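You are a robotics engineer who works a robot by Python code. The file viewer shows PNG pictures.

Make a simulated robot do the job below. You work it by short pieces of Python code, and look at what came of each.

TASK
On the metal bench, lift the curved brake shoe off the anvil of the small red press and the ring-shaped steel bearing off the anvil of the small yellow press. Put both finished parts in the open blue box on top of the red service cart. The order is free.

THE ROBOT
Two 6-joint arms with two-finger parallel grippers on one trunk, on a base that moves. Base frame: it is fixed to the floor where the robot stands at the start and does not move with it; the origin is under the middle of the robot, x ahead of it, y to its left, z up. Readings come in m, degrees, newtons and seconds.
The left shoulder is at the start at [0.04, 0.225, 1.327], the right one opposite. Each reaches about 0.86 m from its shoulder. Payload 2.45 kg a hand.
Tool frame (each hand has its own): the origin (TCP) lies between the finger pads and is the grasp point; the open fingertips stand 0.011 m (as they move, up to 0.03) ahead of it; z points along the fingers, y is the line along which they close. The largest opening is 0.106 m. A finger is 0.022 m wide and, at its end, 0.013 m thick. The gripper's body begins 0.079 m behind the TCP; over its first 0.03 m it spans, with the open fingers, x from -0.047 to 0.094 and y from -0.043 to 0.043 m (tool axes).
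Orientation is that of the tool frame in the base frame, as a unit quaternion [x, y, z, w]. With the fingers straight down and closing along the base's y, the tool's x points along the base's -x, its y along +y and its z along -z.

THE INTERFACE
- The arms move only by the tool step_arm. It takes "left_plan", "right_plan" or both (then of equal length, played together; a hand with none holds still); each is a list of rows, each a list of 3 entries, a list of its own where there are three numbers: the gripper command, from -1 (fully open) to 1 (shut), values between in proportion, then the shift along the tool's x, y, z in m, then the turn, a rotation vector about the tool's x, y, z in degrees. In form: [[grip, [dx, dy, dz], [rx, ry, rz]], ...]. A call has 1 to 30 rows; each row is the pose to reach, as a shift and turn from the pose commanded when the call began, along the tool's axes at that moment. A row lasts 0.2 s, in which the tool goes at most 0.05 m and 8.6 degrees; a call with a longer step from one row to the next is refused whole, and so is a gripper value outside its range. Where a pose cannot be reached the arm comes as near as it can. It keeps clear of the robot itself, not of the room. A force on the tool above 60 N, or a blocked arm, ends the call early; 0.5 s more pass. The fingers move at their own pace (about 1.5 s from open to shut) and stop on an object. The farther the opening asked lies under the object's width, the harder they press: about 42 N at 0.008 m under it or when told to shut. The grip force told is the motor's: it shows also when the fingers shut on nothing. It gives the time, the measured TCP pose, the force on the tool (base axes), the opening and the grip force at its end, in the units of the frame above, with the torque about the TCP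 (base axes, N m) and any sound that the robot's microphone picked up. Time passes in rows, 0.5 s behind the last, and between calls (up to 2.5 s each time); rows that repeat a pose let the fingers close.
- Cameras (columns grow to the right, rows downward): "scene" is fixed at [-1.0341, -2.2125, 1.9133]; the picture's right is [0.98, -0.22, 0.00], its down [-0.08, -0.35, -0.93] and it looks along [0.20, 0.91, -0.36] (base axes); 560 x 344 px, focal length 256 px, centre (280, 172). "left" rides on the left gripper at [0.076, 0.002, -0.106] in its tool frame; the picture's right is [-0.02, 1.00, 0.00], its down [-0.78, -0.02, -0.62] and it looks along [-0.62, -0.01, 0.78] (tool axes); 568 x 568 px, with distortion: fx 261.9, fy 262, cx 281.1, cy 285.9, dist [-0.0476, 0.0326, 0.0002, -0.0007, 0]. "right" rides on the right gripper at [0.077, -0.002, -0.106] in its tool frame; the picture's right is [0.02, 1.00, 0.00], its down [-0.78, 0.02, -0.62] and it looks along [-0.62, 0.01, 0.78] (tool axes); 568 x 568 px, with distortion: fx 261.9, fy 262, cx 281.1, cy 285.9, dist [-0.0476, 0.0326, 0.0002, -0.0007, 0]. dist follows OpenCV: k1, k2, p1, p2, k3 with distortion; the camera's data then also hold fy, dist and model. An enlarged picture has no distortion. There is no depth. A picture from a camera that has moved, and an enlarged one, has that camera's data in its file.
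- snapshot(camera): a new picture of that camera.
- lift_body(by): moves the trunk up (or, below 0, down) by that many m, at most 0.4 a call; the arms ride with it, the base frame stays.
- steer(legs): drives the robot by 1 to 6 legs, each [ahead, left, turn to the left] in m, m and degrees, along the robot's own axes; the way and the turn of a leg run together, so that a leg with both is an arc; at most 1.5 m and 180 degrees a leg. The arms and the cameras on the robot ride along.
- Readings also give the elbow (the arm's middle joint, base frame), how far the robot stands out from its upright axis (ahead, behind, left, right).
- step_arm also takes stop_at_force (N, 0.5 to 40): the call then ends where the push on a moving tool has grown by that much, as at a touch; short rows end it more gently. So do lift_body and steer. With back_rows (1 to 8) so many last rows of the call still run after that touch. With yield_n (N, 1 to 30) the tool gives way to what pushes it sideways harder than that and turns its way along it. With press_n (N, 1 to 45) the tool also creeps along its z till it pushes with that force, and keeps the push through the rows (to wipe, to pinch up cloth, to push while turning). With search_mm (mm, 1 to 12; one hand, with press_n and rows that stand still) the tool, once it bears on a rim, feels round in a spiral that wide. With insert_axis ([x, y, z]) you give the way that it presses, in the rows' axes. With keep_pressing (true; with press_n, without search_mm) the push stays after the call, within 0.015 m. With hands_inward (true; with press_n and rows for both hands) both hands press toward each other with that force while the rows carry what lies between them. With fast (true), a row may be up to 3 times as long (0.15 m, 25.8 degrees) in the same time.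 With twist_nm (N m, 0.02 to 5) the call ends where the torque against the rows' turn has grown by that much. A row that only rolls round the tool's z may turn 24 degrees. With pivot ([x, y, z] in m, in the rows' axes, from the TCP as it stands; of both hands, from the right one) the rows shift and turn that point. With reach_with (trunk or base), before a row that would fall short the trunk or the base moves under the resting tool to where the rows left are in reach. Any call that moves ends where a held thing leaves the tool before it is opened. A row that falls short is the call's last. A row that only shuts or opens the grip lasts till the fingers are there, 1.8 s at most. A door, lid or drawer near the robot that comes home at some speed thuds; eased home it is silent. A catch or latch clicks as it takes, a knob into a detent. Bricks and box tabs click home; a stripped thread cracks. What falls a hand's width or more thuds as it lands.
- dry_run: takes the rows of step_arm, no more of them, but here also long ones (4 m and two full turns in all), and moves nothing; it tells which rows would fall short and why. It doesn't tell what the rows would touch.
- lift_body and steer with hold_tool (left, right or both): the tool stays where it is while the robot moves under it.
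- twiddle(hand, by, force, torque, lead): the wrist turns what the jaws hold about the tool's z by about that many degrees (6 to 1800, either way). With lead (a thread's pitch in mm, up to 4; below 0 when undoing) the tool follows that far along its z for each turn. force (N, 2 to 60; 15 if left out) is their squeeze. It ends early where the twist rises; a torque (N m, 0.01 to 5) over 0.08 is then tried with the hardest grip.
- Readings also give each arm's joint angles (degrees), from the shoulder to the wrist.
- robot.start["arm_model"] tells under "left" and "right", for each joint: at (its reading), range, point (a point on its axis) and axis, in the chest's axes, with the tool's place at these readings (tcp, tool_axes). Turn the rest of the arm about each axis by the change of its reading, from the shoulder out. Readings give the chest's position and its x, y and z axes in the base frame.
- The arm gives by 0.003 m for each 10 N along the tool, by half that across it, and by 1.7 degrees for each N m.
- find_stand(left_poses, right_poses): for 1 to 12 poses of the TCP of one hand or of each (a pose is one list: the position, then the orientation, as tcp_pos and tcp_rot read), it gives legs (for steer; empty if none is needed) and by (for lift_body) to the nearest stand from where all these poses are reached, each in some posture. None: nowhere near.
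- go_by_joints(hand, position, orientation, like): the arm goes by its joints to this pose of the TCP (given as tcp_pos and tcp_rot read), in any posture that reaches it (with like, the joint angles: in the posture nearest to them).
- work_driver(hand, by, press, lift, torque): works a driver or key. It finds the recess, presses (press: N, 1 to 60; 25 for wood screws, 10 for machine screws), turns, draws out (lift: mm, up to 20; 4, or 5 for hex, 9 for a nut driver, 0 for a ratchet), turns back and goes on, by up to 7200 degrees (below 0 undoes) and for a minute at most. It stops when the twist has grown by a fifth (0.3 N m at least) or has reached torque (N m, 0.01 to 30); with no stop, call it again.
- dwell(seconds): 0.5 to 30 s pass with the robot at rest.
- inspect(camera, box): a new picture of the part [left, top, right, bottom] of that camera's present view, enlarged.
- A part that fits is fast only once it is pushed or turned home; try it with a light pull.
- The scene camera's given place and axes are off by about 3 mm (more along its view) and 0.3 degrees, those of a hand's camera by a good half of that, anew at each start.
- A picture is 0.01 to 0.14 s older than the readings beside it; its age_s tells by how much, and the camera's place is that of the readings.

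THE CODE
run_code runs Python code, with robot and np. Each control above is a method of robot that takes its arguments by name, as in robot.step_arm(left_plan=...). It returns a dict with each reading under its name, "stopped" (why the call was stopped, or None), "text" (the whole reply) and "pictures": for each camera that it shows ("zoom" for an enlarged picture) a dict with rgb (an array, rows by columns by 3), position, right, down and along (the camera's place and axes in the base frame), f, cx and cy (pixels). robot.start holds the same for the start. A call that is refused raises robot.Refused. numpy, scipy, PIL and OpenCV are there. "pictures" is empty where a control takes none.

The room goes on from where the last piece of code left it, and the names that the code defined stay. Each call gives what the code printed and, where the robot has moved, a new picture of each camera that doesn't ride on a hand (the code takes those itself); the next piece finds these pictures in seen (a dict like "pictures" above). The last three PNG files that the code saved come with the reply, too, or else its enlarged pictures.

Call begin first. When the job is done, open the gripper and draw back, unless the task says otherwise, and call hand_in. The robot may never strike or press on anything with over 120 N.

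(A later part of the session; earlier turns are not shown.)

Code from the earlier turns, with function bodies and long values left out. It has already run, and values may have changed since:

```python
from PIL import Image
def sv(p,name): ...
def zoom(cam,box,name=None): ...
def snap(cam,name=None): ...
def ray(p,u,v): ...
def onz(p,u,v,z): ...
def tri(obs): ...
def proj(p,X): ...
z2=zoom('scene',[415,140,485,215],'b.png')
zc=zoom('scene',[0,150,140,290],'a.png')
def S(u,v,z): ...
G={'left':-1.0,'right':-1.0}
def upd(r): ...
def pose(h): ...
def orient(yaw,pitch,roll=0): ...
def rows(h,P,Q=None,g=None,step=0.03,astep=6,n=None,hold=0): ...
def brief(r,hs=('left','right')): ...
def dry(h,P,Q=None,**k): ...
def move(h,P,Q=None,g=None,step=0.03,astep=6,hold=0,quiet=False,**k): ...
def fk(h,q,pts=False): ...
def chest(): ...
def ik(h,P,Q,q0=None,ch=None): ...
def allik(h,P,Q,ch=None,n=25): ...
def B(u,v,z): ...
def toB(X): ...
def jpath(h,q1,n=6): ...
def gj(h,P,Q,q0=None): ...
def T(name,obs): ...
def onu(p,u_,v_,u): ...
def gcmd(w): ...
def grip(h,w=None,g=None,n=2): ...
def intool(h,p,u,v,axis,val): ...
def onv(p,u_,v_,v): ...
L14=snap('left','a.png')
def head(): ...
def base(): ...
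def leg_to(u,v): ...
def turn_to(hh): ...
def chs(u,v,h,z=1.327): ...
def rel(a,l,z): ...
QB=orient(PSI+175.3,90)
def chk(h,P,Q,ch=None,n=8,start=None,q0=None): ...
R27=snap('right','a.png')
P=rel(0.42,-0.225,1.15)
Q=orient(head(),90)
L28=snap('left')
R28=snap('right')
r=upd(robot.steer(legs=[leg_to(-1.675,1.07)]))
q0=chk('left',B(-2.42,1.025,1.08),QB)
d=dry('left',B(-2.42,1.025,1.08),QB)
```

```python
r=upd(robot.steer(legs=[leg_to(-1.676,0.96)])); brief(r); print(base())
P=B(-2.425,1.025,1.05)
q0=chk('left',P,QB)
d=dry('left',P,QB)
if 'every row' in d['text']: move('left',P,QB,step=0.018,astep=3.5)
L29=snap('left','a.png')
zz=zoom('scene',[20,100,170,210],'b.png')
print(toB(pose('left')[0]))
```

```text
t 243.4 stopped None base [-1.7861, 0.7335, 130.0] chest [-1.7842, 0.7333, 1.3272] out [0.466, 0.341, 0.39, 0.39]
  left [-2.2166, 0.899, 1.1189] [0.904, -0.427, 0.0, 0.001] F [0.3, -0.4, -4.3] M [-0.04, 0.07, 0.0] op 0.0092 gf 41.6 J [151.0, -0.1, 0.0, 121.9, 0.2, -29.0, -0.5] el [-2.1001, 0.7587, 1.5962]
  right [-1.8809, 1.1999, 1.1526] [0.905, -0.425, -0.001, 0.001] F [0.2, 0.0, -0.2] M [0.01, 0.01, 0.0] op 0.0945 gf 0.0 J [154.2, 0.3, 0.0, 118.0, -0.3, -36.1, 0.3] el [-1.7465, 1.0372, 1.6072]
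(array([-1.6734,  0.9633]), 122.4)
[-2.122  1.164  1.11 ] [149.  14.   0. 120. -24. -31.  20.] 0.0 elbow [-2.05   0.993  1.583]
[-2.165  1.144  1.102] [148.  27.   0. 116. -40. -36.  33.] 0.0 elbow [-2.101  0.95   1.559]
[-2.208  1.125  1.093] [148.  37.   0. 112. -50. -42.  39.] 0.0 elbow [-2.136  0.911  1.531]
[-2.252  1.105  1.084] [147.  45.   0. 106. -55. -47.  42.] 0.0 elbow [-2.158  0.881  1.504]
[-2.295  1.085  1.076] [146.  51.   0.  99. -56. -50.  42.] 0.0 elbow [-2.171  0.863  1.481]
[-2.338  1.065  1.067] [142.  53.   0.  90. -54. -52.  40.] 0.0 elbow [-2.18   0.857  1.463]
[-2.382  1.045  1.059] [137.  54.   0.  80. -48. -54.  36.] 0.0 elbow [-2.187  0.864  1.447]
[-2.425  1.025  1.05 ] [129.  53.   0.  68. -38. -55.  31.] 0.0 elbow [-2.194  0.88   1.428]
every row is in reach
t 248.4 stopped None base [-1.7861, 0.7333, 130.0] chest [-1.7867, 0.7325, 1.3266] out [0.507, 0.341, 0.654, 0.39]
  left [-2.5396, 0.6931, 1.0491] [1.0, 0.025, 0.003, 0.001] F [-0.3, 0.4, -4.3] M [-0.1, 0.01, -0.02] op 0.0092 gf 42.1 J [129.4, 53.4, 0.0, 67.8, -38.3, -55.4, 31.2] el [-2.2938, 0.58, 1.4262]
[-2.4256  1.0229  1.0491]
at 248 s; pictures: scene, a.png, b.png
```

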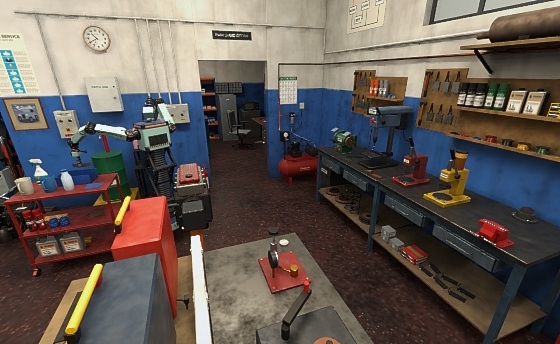

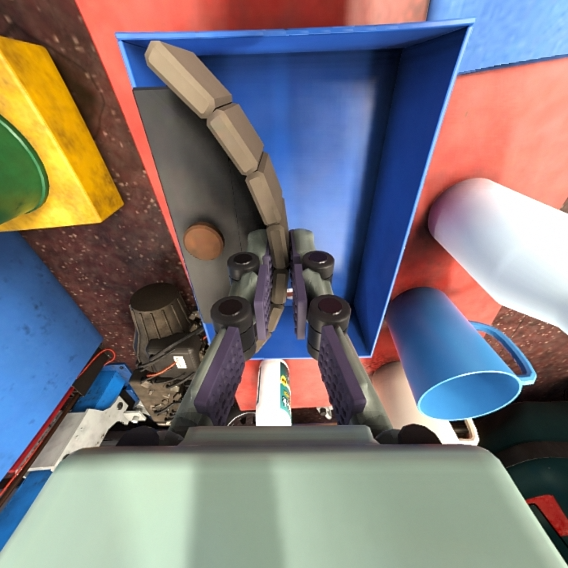

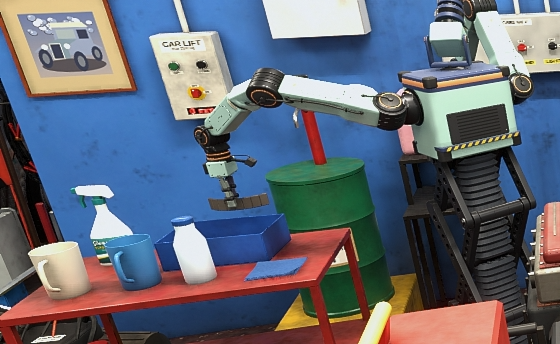

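```python
cn=np.array([toB(onz(L29,*uv,0.952)) for uv in [(118,35),(473,20),(371,356)]]); print(cn)
print('floor near S',toB(onz(L29,401,48,0.855)))
e1=intool('left',L29,150,45,2,0.004); e2=intool('left',L29,133,88,2,0.038); e3=intool('left',L29,203,323,2,0.038); e4=intool('left',L14,226,366,2,0.004)
print(e1,e2,e3,e4)
P=B(-2.429,1.025,0.899)
for e in (e1,e2,e3,e4): 
    w=toB(P+QB.apply(e)); 
    ax=(cn[2]-cn[1])[:2]; ax/=np.linalg.norm(ax); la=np.array([ax[1],-ax[0]])
    print(w,'from near wall',(w[:2]-cn[0,:2])@ax,'from N wall',-(w[:2]-cn[0,:2])@la,'to bearing edge',np.linalg.norm(w[:2]-np.array([-2.549,1.029]))-0.04)
```

```text
[[-2.3202  1.1046  0.952 ]
 [-2.3357  0.9071  0.952 ]
 [-2.6333  0.93    0.952 ]]
floor near S [-2.3372  0.9095  0.855 ]
[ 0.0857 -0.0393  0.004 ] [ 0.0752 -0.0642  0.038 ] [-0.0747 -0.0638  0.038 ] [2.9392 1.2323 0.004 ]
[-2.3404  1.0571  0.895 ] from near wall 0.016451889561753957 from N wall 0.04887734648749946 to bearing edge 0.17051371114679456
[-2.3488  1.0829  0.861 ] from near wall 0.026825707315565533 from N wall 0.023841899740854332 to bearing edge 0.16732645610762123
[-2.4982  1.0948  0.861 ] from near wall 0.17673795993902183 from N wall 0.023459057460821914 to bearing edge 0.04306901723418089
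[ 0.3994 -0.444   0.895 ] from near wall -2.8304653646574187 from N wall 1.3351945165418757 to bearing edge 3.255859873562426
at 248 s; pictures: none, as the robot has not moved
```

```python
r=move('left',B(-2.430,1.025,1.005),QB,step=0.012)
L30=snap('left','b.png')
r=move('left',B(-2.430,1.025,0.925),QB,step=0.005,stop_at_force=4)
print(toB(pose('left')[0]))
if not r['stopped']:
    r=move('left',B(-2.430,1.025,0.885),QB,step=0.002,stop_at_force=3.5)
print(toB(pose('left')[0]))
r=upd(robot.dwell(seconds=0.6)); brief(r,('left',))
L31=snap('left','a.png')
```

```text
t 250.2 stopped None base [-1.7861, 0.7333, 130.0] chest [-1.7872, 0.7326, 1.3267] out [0.512, 0.341, 0.658, 0.39]
  left [-2.5458, 0.6962, 1.0051] [1.0, 0.025, -0.004, -0.003] F [-0.3, 1.1, -3.3] M [-0.08, -0.03, 0.01] op 0.0092 gf 42.0 J [120.1, 51.0, 0.0, 64.1, -30.4, -49.6, 26.8] el [-2.3036, 0.6036, 1.4042]
t 254.2 stopped None base [-1.7861, 0.7333, 130.0] chest [-1.7868, 0.7326, 1.3266] out [0.511, 0.341, 0.66, 0.39]
  left [-2.5425, 0.6945, 0.9262] [1.0, 0.026, -0.002, 0.0] F [-1.3, 0.4, -3.6] M [-0.06, -0.01, 0.0] op 0.0092 gf 41.1 J [103.9, 46.7, 0.0, 57.1, -14.9, -43.4, 18.2] el [-2.3076, 0.6354, 1.3521]
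[-2.4283  1.0247  0.9262]
t 258.2 stopped stopped in row 18 (left hand): the force on the tool changed by as much as was asked; the commanded pose now lies on the row's line, as far along as the tool got base [-1.7861, 0.7333, 130.0] chest [-1.7881, 0.7323, 1.3274] out [0.514, 0.341, 0.663, 0.39]
  left [-2.5445, 0.6954, 0.8966] [1.0, 0.025, 0.002, -0.001] F [0.5, 0.4, -3.8] M [-0.07, 0.02, -0.02] op 0.0092 gf 42.2 J [96.2, 44.2, 0.0, 51.1, -6.2, -43.6, 13.5] el [-2.306, 0.6521, 1.3198]
[-2.4302  1.0258  0.8966]
t 258.8 stopped None base [-1.7861, 0.7333, 130.0] chest [-1.7878, 0.7323, 1.3274] out [0.514, 0.341, 0.662, 0.39]
  left [-2.5423, 0.6953, 0.8967] [1.0, 0.025, 0.002, 0.001] F [-0.2, 0.2, -4.0] M [-0.1, 0.0, 0.02] op 0.0092 gf 42.2 J [96.4, 44.3, 0.0, 51.4, -6.6, -43.4, 13.7] el [-2.3105, 0.6516, 1.3212]
at 259 s; pictures: scene, b.png, a.png
```

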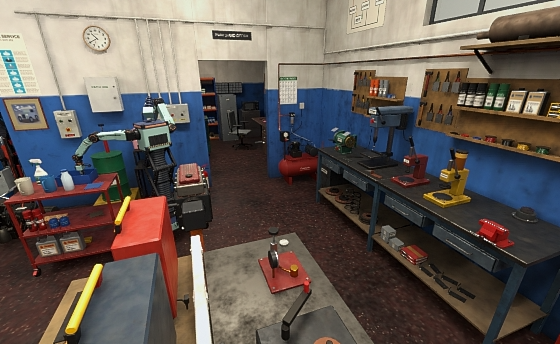

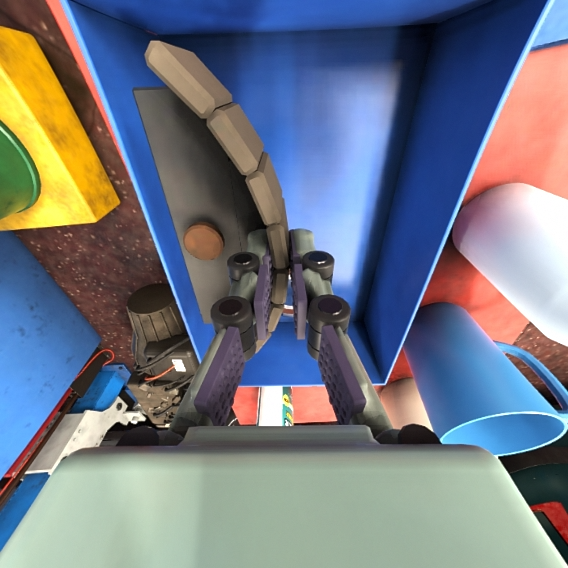

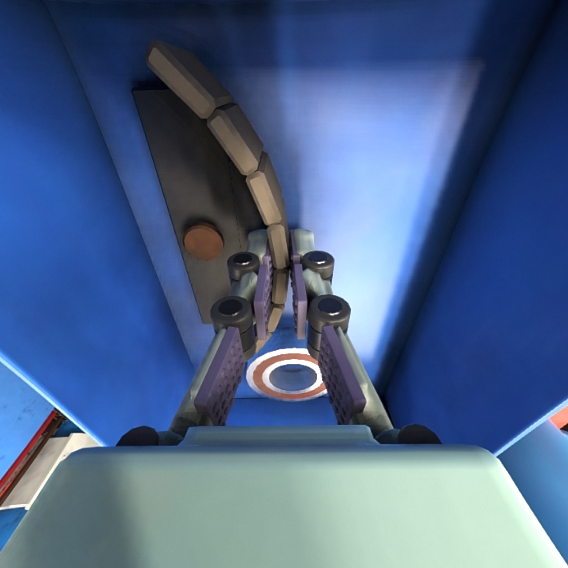

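```python
r=upd(robot.step_arm(left_plan=[[G['left'],[0,0,0.0012],[0,0,0]]]*4)); brief(r,('left',))
grip('left',0.034,n=3)
p=pose('left')[0]
r=move('left',p+[0,0,0.055],QB,step=0.006,stop_at_force=4)
if not r['stopped']:
    r=move('left',B(-2.42,1.02,1.06),QB,g=gcmd(0.034),step=0.018)
    grip('left',g=-1,n=3)
L32=snap('left','a.png')
zz=zoom('scene',[0,140,130,220],'b.png')
```

```text
t 259.7 stopped None base [-1.7861, 0.7333, 130.0] chest [-1.7853, 0.7325, 1.3269] out [0.513, 0.341, 0.663, 0.39]
  left [-2.5424, 0.6954, 0.8964] [1.0, 0.026, 0.0, -0.001] F [0.4, -0.6, -3.4] M [0.01, 0.03, -0.03] op 0.0092 gf 42.2 J [96.1, 44.3, 0.0, 51.1, -5.9, -43.5, 13.3] el [-2.3103, 0.6548, 1.3236]
t 260.9 stopped None base [-1.7861, 0.7333, 130.0] chest [-1.7848, 0.7325, 1.3269] out [0.514, 0.341, 0.664, 0.39]
  left [-2.5434, 0.6937, 0.8954] [1.0, 0.027, 0.005, 0.001] F [0.1, -0.2, 0.5] M [0.0, -0.01, 0.0] op 0.0333 gf 0.2 J [95.1, 44.0, 0.0, 49.8, -4.9, -44.7, 12.8] el [-2.3082, 0.6551, 1.3177]
t 263.6 stopped None base [-1.7861, 0.7333, 130.0] chest [-1.7858, 0.7323, 1.3268] out [0.511, 0.341, 0.661, 0.39]
  left [-2.5431, 0.6932, 0.9499] [1.0, 0.027, -0.001, -0.001] F [0.0, -0.5, -0.3] M [0.0, 0.0, -0.04] op 0.0333 gf 0.1 J [108.7, 48.1, 0.0, 59.1, -19.3, -45.3, 20.4] el [-2.3088, 0.6292, 1.3706]
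t 265.7 stopped None base [-1.7861, 0.7333, 130.0] chest [-1.7861, 0.7323, 1.3268] out [0.5, 0.341, 0.645, 0.39]
  left [-2.5332, 0.6924, 1.0628] [1.0, 0.022, -0.002, 0.003] F [0.5, 0.4, 0.6] M [0.02, 0.01, 0.02] op 0.0333 gf 0.1 J [134.1, 55.0, 0.0, 71.3, -43.5, -56.5, 34.4] el [-2.2895, 0.5685, 1.4355]
t 267.5 stopped None base [-1.7861, 0.7333, 130.0] chest [-1.786, 0.7323, 1.3269] out [0.512, 0.341, 0.648, 0.39]
  left [-2.5315, 0.6938, 1.0622] [1.0, 0.022, -0.001, 0.003] F [0.4, -0.3, -0.6] M [0.0, 0.02, 0.0] op 0.1062 gf 0.1 J [134.1, 55.0, 0.0, 71.4, -43.6, -56.5, 34.6] el [-2.2895, 0.5685, 1.4355]
at 268 s; pictures: scene, a.png, b.png
```

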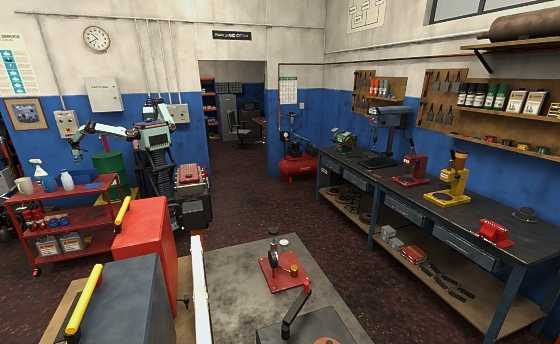

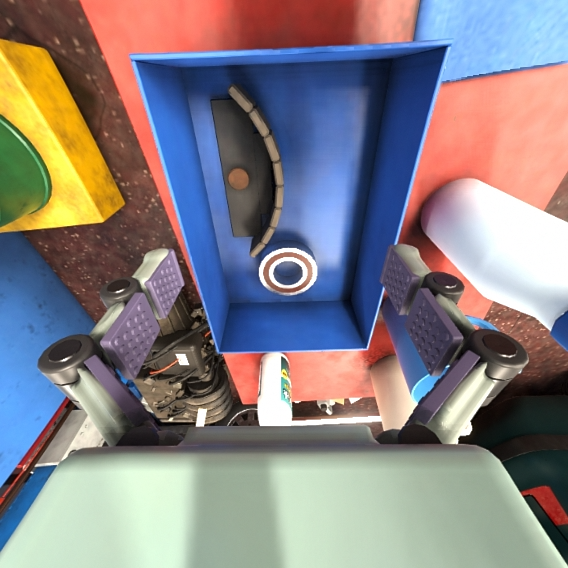

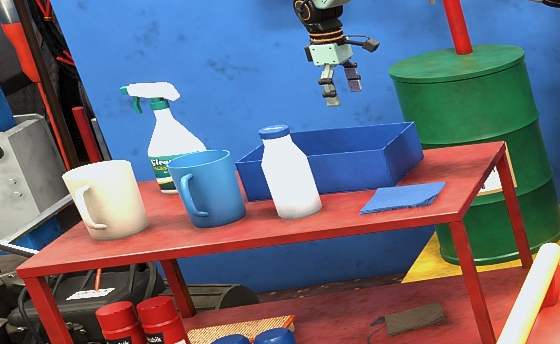

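```python
zl=zoom('left',[130,30,450,360],'a.png')
P=rel(0.42,0.225,1.15);Q=orient(head(),90)
d=dry('left',P,Q)
if 'every row' in d['text']: move('left',P,Q,step=0.025,astep=5)
grip('right',g=-1,n=2)
r=upd(robot.steer(legs=[leg_to(-1.45,1.05)])); brief(r); print(base())
n1=zoom('scene',[370,120,510,230]); n2=zoom('scene',[0,150,140,290])
n3=zoom('scene',[415,140,485,215])
Image.fromarray(np.vstack([np.hstack([zc['rgb'],n2['rgb']]),np.hstack([z2['rgb'],n3['rgb']])])).save('b.png')
sv(n1,'c.png')
```

```text
every row is in reach
t 272.1 stopped None base [-1.7861, 0.7333, 130.0] chest [-1.7869, 0.733, 1.3277] out [0.468, 0.341, 0.39, 0.39]
  left [-2.23, 0.9101, 1.148] [0.907, -0.422, -0.001, -0.003] F [-1.4, 0.1, -0.3] M [-0.02, -0.03, 0.0] op 0.1062 gf 0.0 J [153.5, 0.3, 0.0, 117.9, -0.2, -35.3, 0.2] el [-2.095, 0.7497, 1.6067]
t 273.2 stopped None base [-1.7861, 0.7333, 130.0] chest [-1.7855, 0.7322, 1.3271] out [0.467, 0.341, 0.39, 0.39]
  right [-1.879, 1.2006, 1.1528] [0.905, -0.425, -0.001, 0.001] F [1.3, -0.5, -0.6] M [-0.01, 0.04, 0.03] op 0.1059 gf 0.1 J [154.2, 0.4, 0.0, 118.0, -0.4, -36.1, 0.3] el [-1.7465, 1.0372, 1.6072]
t 277.5 stopped None base [-1.576, 0.8483, 130.4] chest [-1.5759, 0.8476, 1.3277] out [0.467, 0.332, 0.388, 0.39]
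  left [-2.0178, 1.026, 1.1508] [0.908, -0.42, -0.003, -0.001] F [-0.2, 0.1, -0.6] M [-0.04, 0.06, 0.0] op 0.1062 gf 0.1 J [153.5, 0.0, 0.0, 117.9, 0.2, -35.4, 0.1] el [-1.8868, 0.8629, 1.6043]
  right [-1.6741, 1.3141, 1.1526] [0.906, -0.424, -0.001, 0.001] F [0.6, 0.3, 0.7] M [-0.01, 0.03, 0.0] op 0.1059 gf 0.0 J [154.1, 0.3, 0.0, 117.9, -0.3, -36.1, 0.3] el [-1.5386, 1.1547, 1.6026]
(array([-1.45  ,  1.0493]), 122.80000000000001)
at 278 s; pictures: scene, a.png, b.png, c.png
```

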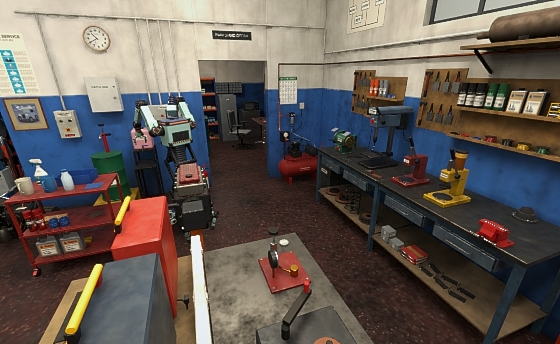

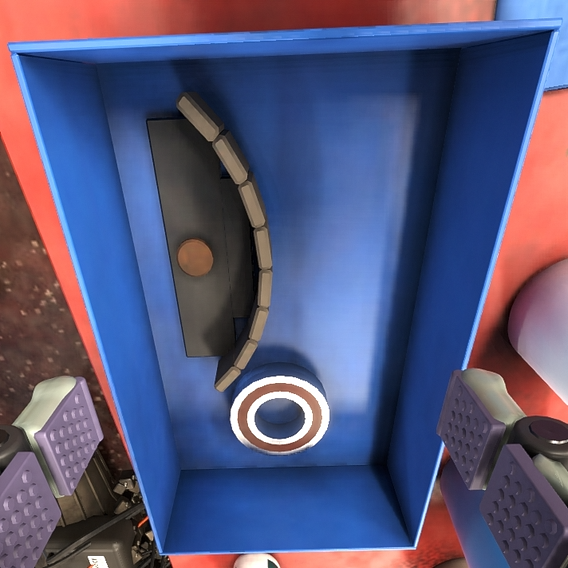

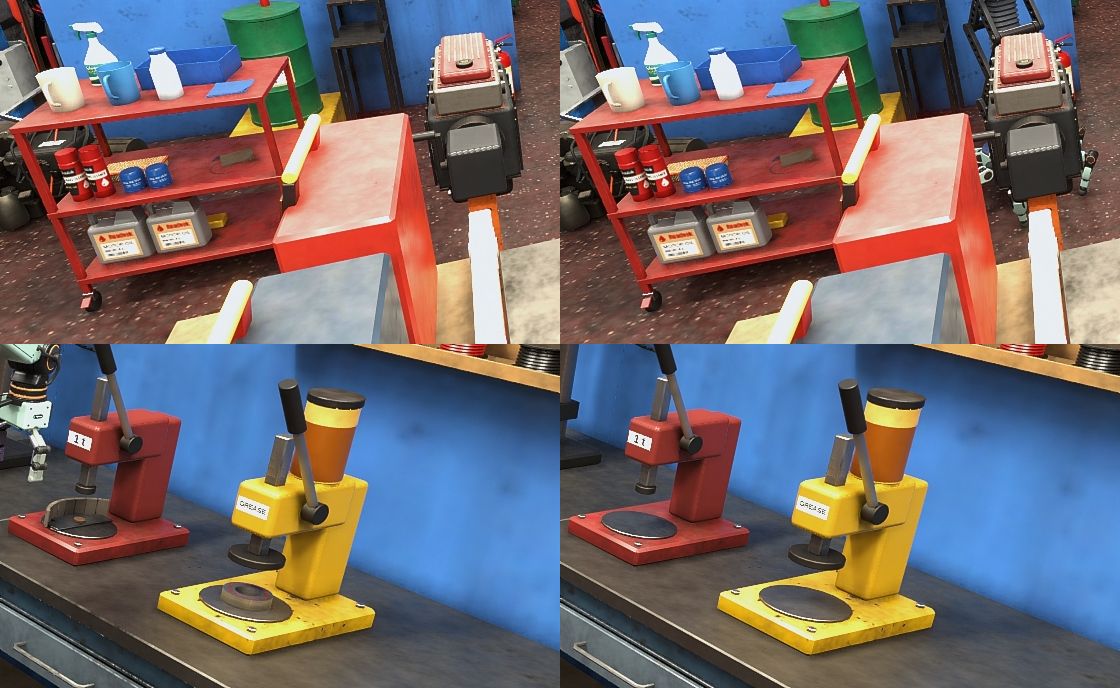

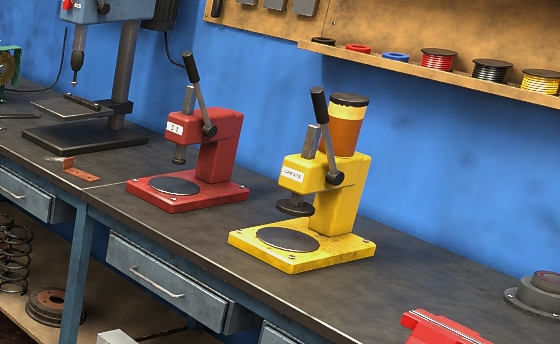

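Request:
hand_in()

```text
Handed in.
```

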